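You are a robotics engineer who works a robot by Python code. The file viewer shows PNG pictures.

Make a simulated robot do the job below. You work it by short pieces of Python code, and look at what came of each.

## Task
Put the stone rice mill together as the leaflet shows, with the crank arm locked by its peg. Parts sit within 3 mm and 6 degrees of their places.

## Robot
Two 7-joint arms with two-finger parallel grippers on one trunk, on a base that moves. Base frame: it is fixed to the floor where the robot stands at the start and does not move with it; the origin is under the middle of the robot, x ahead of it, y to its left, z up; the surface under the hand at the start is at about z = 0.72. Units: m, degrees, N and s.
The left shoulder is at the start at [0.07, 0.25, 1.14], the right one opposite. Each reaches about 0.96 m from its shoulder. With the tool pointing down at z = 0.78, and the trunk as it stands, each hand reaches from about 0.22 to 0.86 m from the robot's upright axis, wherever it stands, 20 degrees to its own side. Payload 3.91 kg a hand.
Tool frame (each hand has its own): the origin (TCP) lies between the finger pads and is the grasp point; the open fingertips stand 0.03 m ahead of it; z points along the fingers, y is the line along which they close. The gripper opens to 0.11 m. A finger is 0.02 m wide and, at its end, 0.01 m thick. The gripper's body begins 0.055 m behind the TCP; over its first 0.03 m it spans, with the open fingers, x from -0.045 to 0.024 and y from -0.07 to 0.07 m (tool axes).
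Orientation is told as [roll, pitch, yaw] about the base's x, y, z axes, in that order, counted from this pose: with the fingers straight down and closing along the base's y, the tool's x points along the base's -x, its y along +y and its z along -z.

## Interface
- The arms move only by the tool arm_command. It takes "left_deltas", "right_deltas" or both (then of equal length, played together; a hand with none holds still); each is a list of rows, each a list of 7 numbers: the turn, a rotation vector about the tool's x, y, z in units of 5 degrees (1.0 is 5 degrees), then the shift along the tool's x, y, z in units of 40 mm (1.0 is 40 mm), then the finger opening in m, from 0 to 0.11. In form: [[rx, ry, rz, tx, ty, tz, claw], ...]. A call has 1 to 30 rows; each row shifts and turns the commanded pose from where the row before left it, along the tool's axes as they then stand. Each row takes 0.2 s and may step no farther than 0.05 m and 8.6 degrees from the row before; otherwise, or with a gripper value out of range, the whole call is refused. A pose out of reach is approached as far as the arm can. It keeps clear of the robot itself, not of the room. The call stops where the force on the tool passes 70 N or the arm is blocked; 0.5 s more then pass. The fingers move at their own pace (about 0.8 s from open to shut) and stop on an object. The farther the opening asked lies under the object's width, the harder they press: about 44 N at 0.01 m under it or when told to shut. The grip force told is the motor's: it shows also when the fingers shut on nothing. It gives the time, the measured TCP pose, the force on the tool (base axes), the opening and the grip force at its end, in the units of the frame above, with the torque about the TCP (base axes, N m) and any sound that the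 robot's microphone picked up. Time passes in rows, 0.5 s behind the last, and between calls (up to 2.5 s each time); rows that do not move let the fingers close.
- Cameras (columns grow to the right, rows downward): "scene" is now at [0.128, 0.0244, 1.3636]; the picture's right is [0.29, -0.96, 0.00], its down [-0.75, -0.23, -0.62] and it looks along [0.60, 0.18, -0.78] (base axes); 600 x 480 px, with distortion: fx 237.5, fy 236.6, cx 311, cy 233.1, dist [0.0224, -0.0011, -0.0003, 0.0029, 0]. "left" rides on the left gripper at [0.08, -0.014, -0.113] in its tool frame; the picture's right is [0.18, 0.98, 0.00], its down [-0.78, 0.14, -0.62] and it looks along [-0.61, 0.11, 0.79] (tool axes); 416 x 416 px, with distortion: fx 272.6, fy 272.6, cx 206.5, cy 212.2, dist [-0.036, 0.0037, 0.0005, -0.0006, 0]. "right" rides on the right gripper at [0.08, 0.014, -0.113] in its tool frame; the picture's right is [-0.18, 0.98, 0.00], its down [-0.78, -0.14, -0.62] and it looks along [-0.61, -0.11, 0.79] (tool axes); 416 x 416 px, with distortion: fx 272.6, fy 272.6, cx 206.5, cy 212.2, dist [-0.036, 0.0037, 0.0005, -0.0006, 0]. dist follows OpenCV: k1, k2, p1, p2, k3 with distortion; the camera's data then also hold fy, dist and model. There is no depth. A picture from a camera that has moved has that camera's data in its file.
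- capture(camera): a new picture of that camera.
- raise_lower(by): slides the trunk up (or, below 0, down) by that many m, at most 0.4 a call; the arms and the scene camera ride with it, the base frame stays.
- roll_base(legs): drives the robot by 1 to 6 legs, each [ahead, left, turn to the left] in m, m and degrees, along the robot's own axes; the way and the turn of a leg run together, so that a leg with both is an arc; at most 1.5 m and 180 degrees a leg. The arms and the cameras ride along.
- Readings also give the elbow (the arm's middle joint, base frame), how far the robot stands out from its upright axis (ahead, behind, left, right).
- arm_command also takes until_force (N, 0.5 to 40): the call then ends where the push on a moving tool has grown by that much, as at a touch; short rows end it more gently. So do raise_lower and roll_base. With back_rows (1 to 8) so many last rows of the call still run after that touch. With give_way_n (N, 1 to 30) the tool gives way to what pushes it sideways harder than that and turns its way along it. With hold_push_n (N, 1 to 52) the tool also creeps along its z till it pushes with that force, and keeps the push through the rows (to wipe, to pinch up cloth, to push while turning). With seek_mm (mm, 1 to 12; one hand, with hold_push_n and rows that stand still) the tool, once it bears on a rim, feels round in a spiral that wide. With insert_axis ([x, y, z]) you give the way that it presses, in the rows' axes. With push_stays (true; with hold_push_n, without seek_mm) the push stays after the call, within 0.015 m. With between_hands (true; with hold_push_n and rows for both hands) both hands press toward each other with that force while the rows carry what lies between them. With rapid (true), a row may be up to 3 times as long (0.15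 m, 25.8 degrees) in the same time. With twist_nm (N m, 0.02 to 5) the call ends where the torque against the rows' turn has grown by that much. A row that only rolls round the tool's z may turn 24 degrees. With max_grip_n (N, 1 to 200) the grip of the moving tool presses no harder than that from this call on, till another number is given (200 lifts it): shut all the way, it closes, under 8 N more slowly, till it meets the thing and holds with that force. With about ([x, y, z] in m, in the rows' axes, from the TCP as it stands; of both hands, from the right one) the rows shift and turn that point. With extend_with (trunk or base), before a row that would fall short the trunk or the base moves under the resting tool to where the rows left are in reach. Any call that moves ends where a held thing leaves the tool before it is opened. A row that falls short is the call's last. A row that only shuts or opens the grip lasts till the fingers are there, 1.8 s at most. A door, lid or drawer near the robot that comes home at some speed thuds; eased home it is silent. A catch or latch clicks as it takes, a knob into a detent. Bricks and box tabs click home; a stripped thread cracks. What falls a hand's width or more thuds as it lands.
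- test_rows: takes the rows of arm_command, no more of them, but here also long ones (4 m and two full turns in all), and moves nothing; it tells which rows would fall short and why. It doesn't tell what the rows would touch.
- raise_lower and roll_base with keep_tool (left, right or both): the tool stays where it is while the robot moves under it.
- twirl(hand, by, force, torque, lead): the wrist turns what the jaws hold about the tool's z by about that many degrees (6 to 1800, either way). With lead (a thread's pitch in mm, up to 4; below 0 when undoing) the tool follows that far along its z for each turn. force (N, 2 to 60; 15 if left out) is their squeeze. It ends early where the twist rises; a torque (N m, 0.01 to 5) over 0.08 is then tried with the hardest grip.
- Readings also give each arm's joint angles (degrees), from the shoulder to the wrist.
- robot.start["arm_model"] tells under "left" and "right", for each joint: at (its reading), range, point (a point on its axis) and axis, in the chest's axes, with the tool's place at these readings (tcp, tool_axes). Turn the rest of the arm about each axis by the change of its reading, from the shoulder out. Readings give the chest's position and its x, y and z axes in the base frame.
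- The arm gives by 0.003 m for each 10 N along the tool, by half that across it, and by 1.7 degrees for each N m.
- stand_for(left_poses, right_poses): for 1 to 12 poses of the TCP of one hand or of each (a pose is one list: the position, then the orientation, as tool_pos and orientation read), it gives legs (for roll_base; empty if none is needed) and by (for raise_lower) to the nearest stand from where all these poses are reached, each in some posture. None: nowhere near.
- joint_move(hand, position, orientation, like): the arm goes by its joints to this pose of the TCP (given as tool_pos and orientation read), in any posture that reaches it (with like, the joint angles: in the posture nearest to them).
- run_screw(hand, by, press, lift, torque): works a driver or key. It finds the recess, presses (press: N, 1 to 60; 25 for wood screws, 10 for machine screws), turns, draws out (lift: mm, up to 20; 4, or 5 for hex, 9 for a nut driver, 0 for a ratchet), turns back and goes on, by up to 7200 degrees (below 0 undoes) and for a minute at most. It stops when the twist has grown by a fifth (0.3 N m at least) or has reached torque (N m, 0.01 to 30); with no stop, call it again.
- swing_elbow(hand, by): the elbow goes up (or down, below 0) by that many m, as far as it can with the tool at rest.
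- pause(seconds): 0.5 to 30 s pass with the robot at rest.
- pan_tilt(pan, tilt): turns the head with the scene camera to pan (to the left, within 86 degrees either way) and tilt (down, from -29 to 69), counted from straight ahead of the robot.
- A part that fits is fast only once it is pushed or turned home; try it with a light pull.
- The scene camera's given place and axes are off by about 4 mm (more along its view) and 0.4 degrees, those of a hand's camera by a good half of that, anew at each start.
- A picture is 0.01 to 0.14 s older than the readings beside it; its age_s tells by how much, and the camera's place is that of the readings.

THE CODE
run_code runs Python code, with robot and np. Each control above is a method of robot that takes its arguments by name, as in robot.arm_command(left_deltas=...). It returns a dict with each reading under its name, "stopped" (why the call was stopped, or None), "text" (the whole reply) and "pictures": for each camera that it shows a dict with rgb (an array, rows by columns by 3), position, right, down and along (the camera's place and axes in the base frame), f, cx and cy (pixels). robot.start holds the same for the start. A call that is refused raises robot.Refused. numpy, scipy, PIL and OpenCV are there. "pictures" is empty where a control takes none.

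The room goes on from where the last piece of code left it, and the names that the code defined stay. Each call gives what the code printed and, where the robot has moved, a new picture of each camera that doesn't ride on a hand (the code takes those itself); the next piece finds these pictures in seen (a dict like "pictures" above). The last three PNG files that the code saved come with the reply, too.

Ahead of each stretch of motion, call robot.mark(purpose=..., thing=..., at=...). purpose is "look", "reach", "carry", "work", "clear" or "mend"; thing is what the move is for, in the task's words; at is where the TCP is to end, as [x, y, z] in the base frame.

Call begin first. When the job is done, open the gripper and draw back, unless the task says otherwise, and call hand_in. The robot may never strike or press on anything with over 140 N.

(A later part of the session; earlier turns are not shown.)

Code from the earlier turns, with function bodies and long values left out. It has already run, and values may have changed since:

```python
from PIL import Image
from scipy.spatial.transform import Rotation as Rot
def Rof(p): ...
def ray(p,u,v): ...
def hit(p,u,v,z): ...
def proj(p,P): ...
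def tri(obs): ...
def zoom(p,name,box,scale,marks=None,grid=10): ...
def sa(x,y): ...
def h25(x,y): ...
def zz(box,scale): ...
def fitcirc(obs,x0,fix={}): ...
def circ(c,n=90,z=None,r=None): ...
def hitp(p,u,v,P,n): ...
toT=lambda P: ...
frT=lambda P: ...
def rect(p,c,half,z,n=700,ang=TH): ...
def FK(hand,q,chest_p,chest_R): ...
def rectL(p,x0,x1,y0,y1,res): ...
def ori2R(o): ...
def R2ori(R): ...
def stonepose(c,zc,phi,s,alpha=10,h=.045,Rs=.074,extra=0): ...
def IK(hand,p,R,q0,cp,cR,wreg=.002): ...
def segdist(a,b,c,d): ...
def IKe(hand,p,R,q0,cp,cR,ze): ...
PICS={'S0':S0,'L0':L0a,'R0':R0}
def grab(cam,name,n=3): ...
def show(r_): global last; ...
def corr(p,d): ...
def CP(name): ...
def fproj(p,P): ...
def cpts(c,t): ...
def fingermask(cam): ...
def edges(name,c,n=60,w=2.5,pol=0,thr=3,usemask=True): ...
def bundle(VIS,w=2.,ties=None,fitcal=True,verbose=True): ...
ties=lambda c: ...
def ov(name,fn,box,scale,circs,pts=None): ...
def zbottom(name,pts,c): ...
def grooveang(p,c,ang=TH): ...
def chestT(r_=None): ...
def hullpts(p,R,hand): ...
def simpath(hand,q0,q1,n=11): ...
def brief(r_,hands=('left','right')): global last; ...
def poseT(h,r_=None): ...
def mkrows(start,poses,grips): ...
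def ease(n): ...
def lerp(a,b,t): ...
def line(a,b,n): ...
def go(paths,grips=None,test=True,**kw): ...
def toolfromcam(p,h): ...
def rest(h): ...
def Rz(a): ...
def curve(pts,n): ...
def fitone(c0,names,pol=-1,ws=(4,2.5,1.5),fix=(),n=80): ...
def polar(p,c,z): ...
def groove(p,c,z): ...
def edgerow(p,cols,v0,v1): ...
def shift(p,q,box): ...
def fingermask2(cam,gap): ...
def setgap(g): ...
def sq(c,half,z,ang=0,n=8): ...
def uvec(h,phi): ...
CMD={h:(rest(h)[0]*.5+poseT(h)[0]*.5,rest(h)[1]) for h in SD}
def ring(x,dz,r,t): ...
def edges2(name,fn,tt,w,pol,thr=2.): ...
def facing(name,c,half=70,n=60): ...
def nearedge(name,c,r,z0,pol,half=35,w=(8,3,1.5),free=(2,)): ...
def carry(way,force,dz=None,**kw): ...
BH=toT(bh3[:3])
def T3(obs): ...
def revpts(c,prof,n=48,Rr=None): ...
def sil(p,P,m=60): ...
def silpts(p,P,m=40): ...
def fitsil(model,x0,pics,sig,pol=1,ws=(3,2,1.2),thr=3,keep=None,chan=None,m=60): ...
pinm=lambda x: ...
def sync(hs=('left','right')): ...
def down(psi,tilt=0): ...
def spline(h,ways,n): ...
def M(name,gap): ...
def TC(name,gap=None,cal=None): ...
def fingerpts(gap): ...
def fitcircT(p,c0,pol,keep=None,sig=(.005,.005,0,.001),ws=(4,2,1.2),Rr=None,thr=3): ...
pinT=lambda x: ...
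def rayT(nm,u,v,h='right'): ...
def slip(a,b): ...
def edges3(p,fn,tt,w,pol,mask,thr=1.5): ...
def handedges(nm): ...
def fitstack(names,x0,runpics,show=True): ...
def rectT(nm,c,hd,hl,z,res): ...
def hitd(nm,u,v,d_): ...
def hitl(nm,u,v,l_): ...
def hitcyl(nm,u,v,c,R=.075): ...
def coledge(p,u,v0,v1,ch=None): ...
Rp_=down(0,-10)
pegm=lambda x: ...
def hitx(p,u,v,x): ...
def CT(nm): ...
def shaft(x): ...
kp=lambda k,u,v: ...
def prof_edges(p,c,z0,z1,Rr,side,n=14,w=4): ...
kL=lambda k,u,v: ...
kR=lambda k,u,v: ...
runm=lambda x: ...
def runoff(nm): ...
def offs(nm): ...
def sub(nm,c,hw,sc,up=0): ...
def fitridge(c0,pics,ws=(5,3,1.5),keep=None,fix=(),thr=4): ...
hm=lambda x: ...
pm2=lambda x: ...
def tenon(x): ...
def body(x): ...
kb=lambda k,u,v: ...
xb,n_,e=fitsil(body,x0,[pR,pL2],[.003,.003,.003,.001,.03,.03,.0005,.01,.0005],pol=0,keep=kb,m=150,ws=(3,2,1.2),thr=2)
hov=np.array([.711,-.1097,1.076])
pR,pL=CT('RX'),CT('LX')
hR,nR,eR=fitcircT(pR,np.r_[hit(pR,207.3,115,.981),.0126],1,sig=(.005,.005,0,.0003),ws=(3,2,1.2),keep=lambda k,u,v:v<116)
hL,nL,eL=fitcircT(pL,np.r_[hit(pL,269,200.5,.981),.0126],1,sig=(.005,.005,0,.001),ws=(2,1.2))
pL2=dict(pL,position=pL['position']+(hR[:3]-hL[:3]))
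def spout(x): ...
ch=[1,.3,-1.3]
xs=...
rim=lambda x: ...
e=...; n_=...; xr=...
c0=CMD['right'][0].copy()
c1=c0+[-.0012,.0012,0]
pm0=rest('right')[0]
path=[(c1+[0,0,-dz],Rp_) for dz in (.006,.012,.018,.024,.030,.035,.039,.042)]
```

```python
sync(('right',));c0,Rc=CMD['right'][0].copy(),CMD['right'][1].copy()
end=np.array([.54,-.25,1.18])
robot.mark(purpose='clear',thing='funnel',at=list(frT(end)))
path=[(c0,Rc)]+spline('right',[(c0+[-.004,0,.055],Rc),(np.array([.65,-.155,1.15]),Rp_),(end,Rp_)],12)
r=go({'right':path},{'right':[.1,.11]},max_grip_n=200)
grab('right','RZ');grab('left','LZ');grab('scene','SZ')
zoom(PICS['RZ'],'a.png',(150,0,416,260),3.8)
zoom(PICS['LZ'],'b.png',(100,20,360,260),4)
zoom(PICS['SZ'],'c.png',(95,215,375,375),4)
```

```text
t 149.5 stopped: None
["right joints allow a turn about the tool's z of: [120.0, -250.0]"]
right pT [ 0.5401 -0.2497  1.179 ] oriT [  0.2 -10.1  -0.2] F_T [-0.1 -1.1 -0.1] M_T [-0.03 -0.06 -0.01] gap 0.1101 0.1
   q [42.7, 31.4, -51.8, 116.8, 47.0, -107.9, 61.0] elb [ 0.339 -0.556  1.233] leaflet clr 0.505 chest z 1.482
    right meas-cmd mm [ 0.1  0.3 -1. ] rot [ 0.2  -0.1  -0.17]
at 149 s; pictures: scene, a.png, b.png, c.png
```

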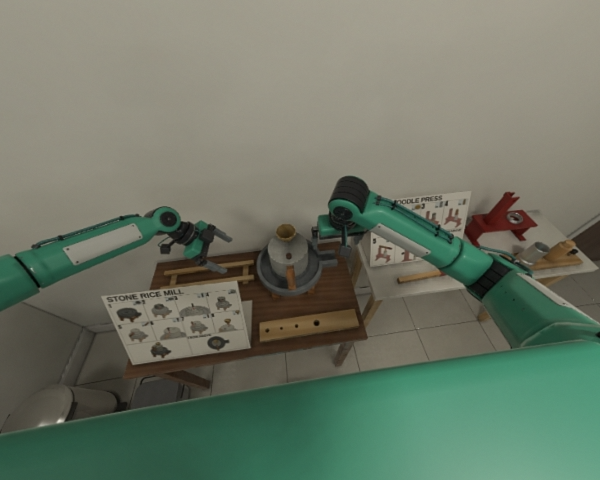

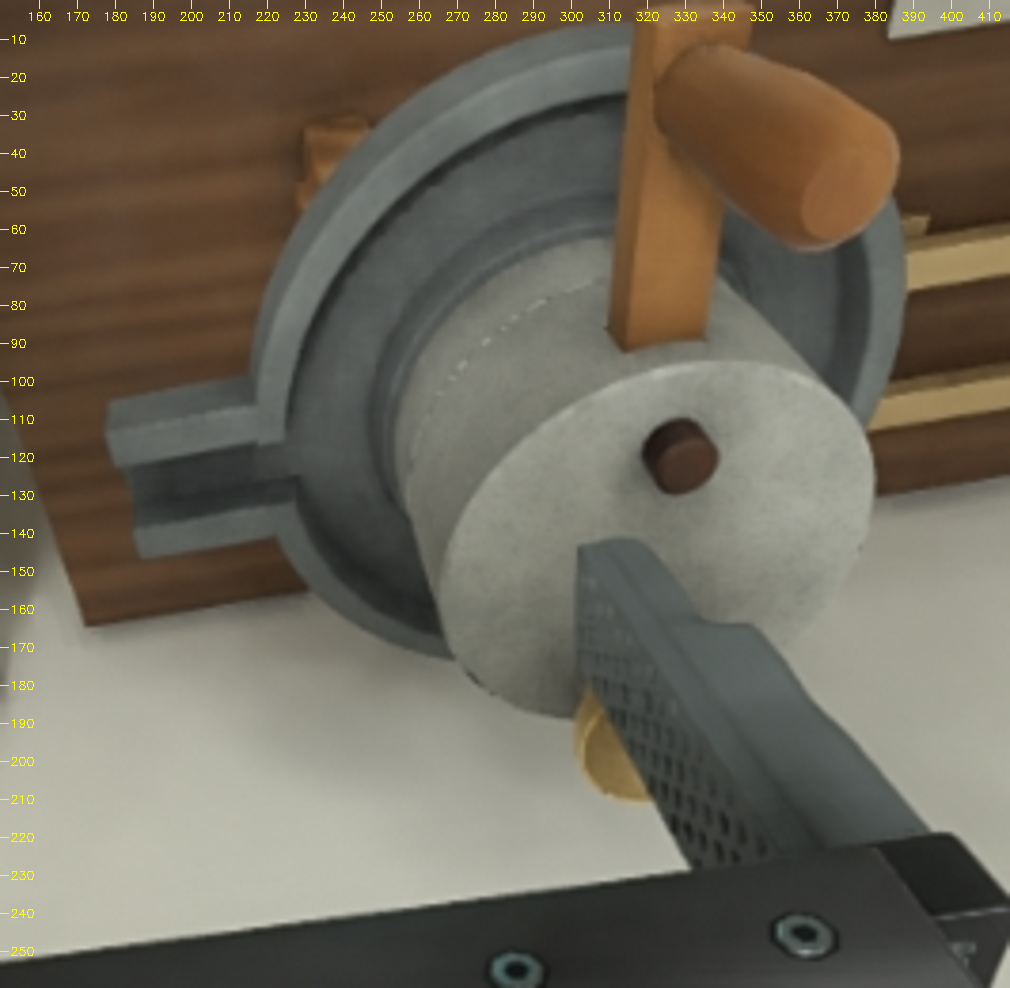

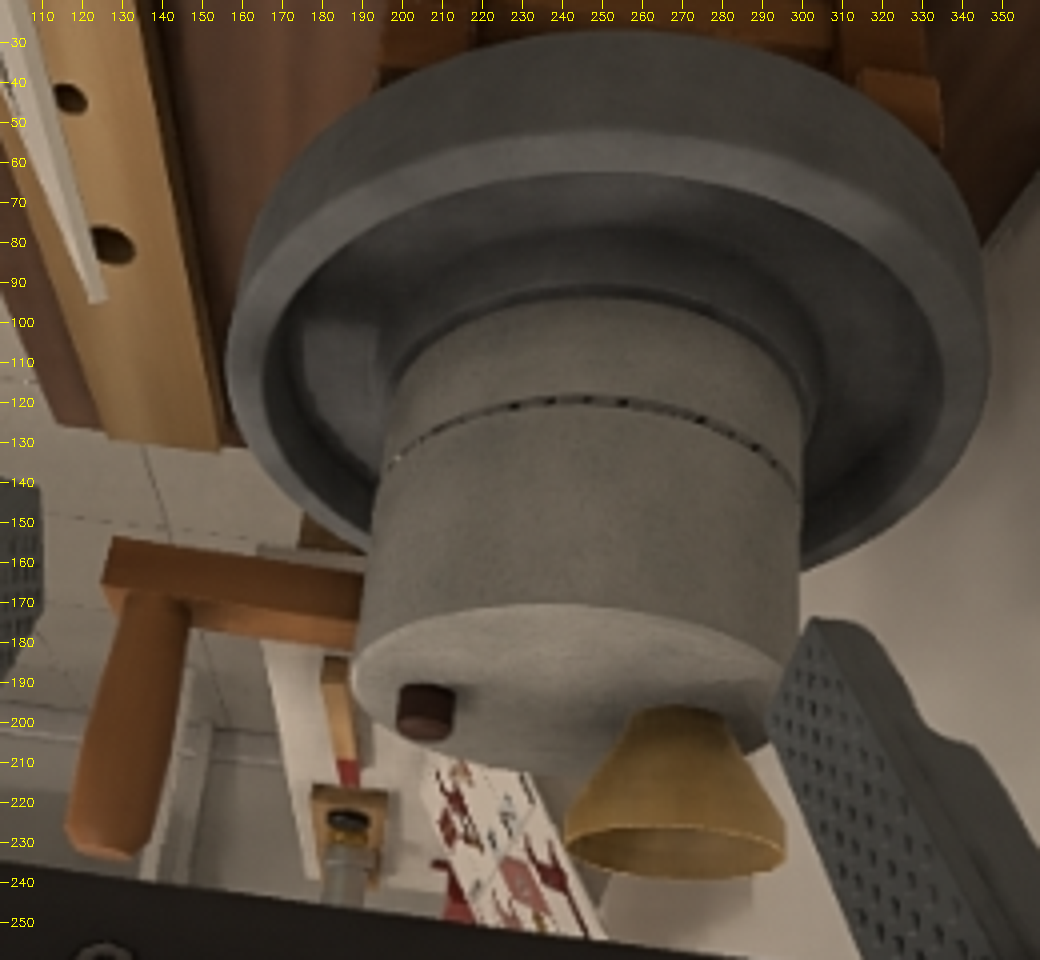

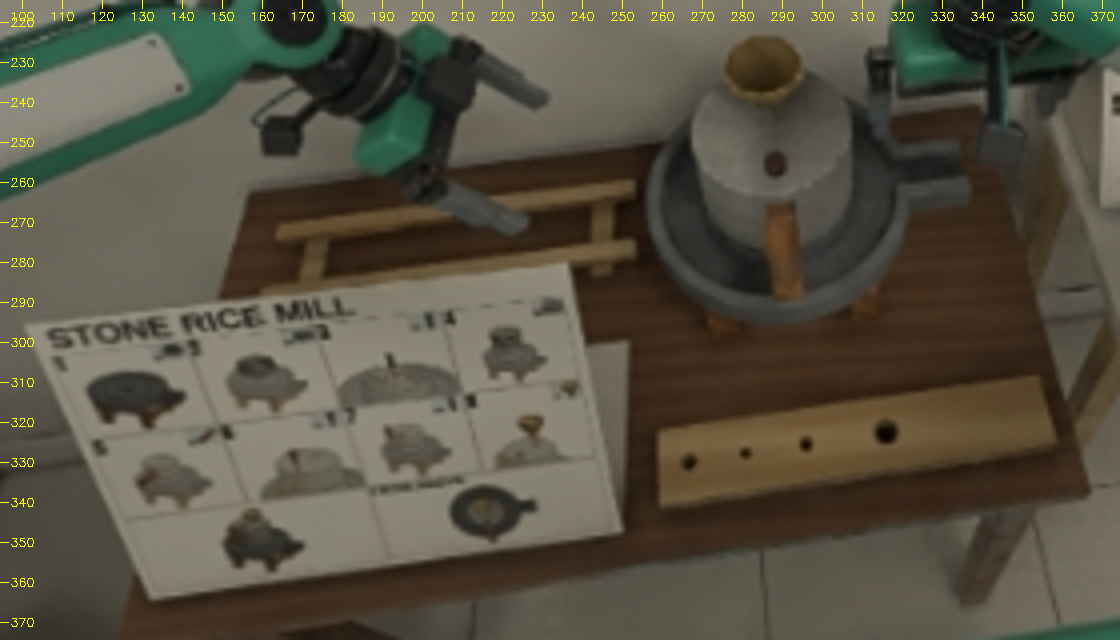

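```python
pL,pR=CT('LZ'),CT('RZ');pL['mask']=fingermask2('L',.11);pR['mask']=fingermask2('R',.11)
circm=lambda x:revpts(np.array(x[:3]),[(0,x[3])],96)
bL=fitsil(circm,[*BH[:2],.8728,.1206],[pL],[.003,.003,0,.0005],pol=1,keep=lambda k,u,v:v<145,m=150,ws=(3,2,1.2),thr=2)[0]
bR=fitsil(circm,[*BH[:2],.8728,.1206],[pR],[.003,.003,0,.0005],pol=1,keep=lambda k,u,v:(u<305 and v<112) or (u<260 and v>135) or (u>372 and 65<v<100),m=150,ws=(3,2,1.2),thr=2)[0]
print('base seen at',bL.round(4),bR.round(4))
pL=dict(pL,position=pL['position']+np.r_[BH[:2]-bL[:2],0]);pR=dict(pR,position=pR['position']+np.r_[BH[:2]-bR[:2],0])
rel=lambda x:((x[:2]-BH[:2])*1000).round(1)
f=fitsil(circm,[*BH[:2],.873,.0745],[pL,pR],[.003,.003,.002,.0003],pol=-1,keep=lambda k,u,v:v<120 if k==0 else (u<308 and v<115),m=150,ws=(2,1.2),thr=2)[0];print('bed',rel(f),f[2].round(4))
x=fitsil(runm,[*BH[:2],.981,.0746],[pL,pR],[.003,.003,.002,.0003],pol=0,keep=lambda k,u,v:(v>145 and u<245 or 145<v<180) if k==0 else (v>120 or u>345),m=150,ws=(2,1.2),thr=3)[0];print('runner',rel(x),x[2].round(4))
x=fitsil(pm2,[.6295,-.1115,.9953,.981,.0097],[pL,pR],[.003,.003,.003,.003,.001],pol=1)[0];print('peg',rel(x),'top, underside',x[2:4].round(4))
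xh=fitsil(body,np.r_[.5353,-.1124,.9615,xb[3],0,0,xb[6:]],[pL,pR],[.003,.003,.003,0,.05,.05,0,0,0],pol=0,keep=lambda k,u,v:v>177 if k==0 else u>343,m=120,ws=(3,2,1.2),thr=2)[0];print('handle',rel(xh),xh[2].round(4),np.degrees(xh[4:6]).round(1))
fun=lambda x:revpts(np.array(x[:3]),[(0,x[3]),(x[6]-.01,.036),(x[6],.036)],64,Rot.from_rotvec([x[4],x[5],0]).as_matrix())
xf=fitsil(fun,[.715,-.111,.981,.015,0,0,.045],[pL],[.003,0,.003,.002,0,.05,.002],pol=-1,m=120,ws=(3,2,1.2),chan=ch)[0];print('funnel',rel(xf),xf[2].round(4),np.degrees(xf[4:6]).round(1),xf[6].round(4))
zoom(PICS['SZ'],'a.png',(140,325,245,365),10,grid=0)
zoom(PICS['LZ'],'b.png',(225,180,315,250),10,silpts(pL,fun(xf),60))
```

```text
base seen at [ 0.6778 -0.1103  0.8728  0.1205] [ 0.6779 -0.1128  0.8728  0.1207]
bed [0.8 0.2] 0.8738
runner [-0.4  0.5] 0.9809
peg [-48.6   0.7] top, underside [0.9957 0.9812]
handle [-141.3    5.5] 0.9631 [ 2.3 -1.8]
funnel [36.9  0.2] 0.9807 [0.  0.4] 0.046
at 149 s; pictures: a.png, b.png
```

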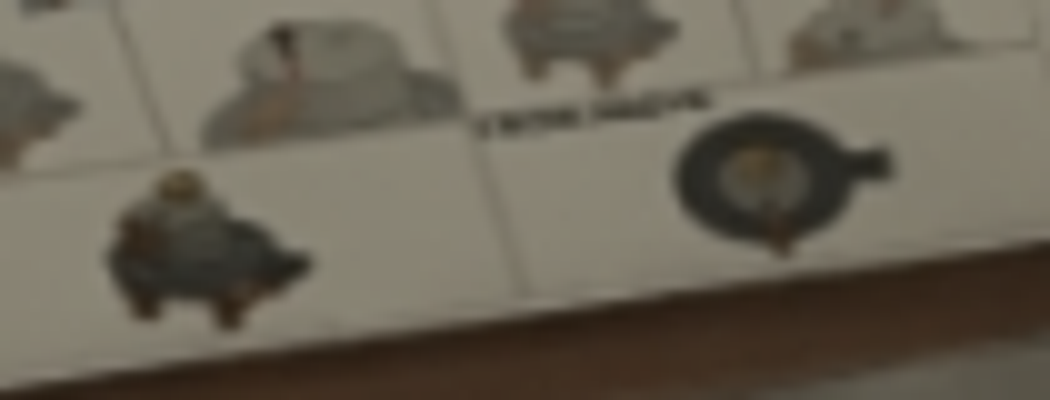

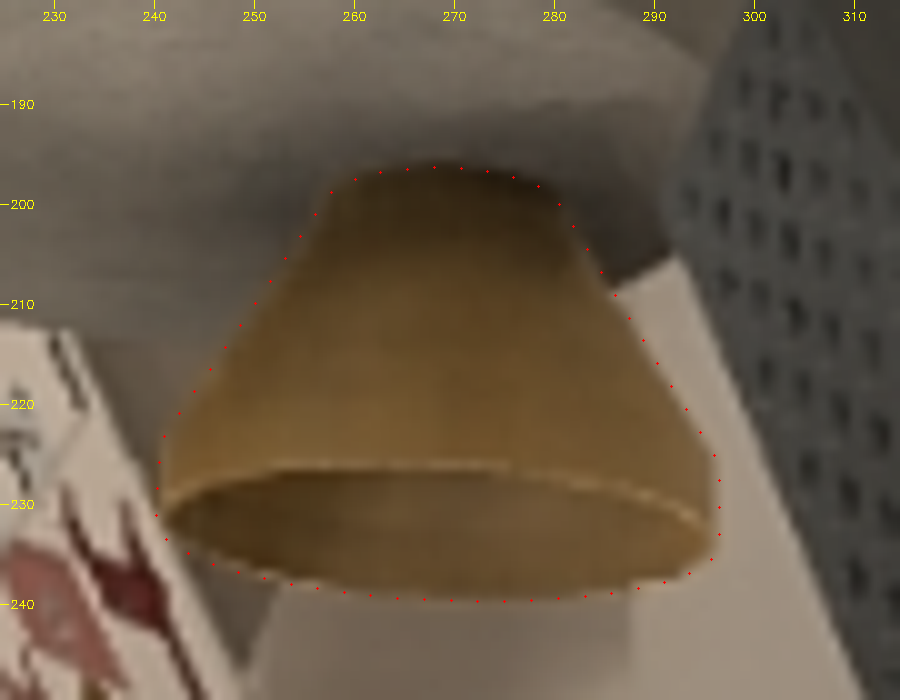

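```python
xh2,n_,e=fitsil(body,np.r_[.5353,-.1110,.9615,xb[3],0,-.02,xb[6:]],[pL,pR],[.003,.003,.0005,0,.05,.05,0,0,0],pol=0,keep=lambda k,u,v:v>177 if k==0 else True,m=120,ws=(2,1.5,1.2),thr=2);print('handle',rel(xh2),xh2[2].round(4),np.degrees(xh2[4:6]).round(1),n_,e)
def boxpts(d0,d1,l0,l1,z0,z1,n=20):
    t=np.linspace(0,1,n)[:,None]
    return np.vstack([np.array([d0,l0+s*.012,z0])*(1-t)+np.array([d1,l1+s*.012,z1])*t for s in(1,-1)])
zoom(PICS['RZ'],'a.png',(295,0,400,105),9.5,np.vstack([silpts(pR,body(xh2),70),fproj(pR,boxpts(.519,.604,-.1112,-.1112,.9612,.9632))]))
zoom(PICS['RZ'],'b.png',(295,0,400,105),9.5)
im=rectT('RU',[.545,-.111],.04,.04,.9615,.0001);Image.fromarray(im).save('c.png')
```

```text
handle [-142.8    0.5] 0.9613 [-1.9 -0.7] [82, 110] 0.3000927900002779
at 149 s; pictures: a.png, b.png, c.png
```

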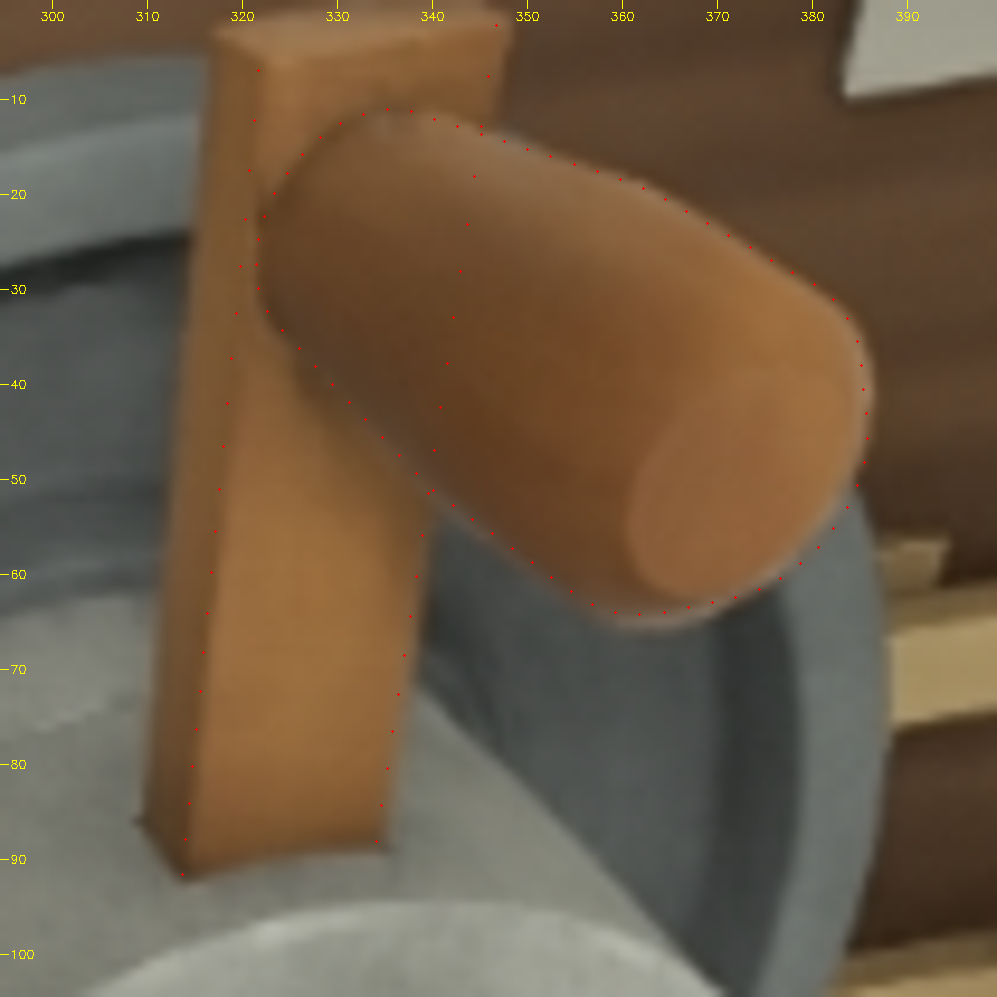

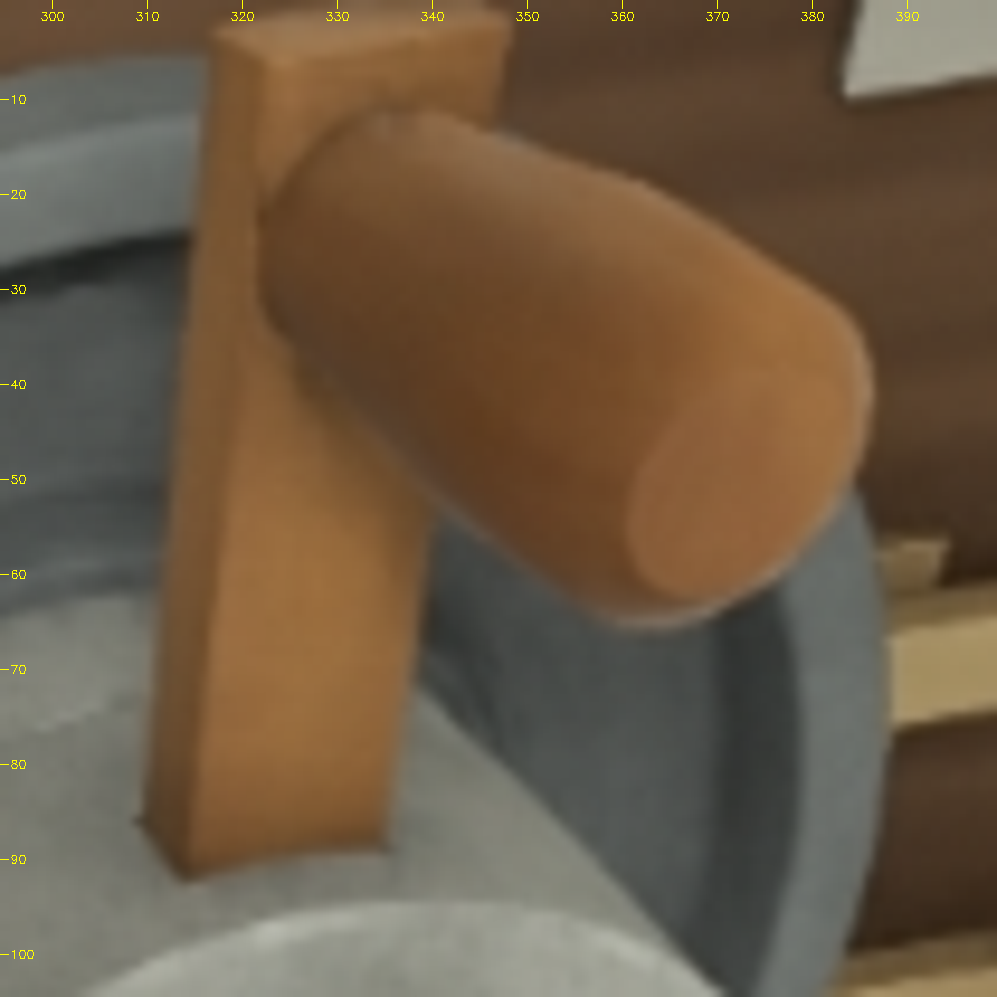

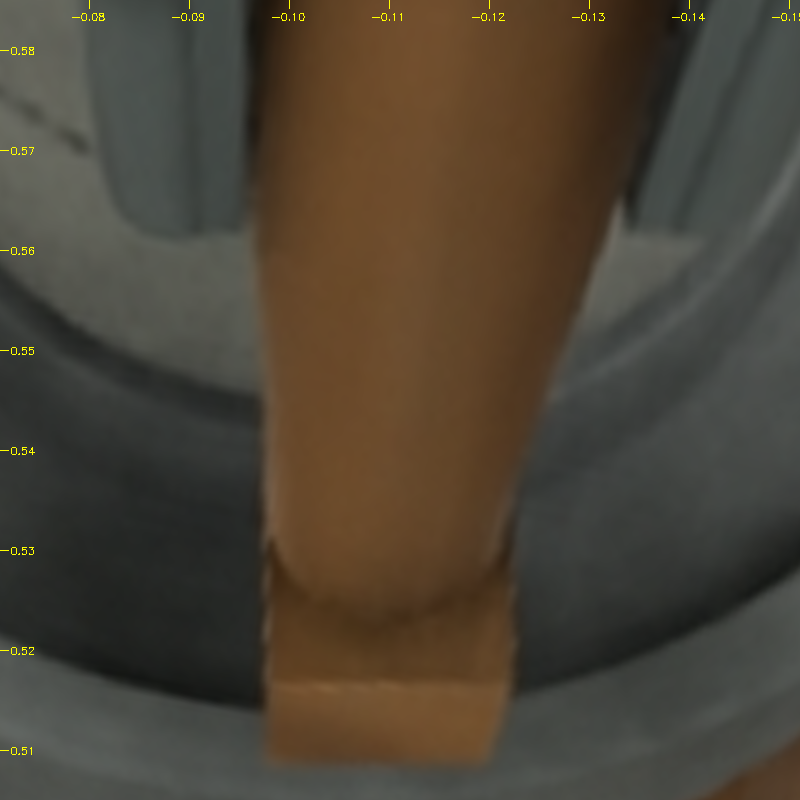

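Request:
hand_in()

```text
Handed in.
```

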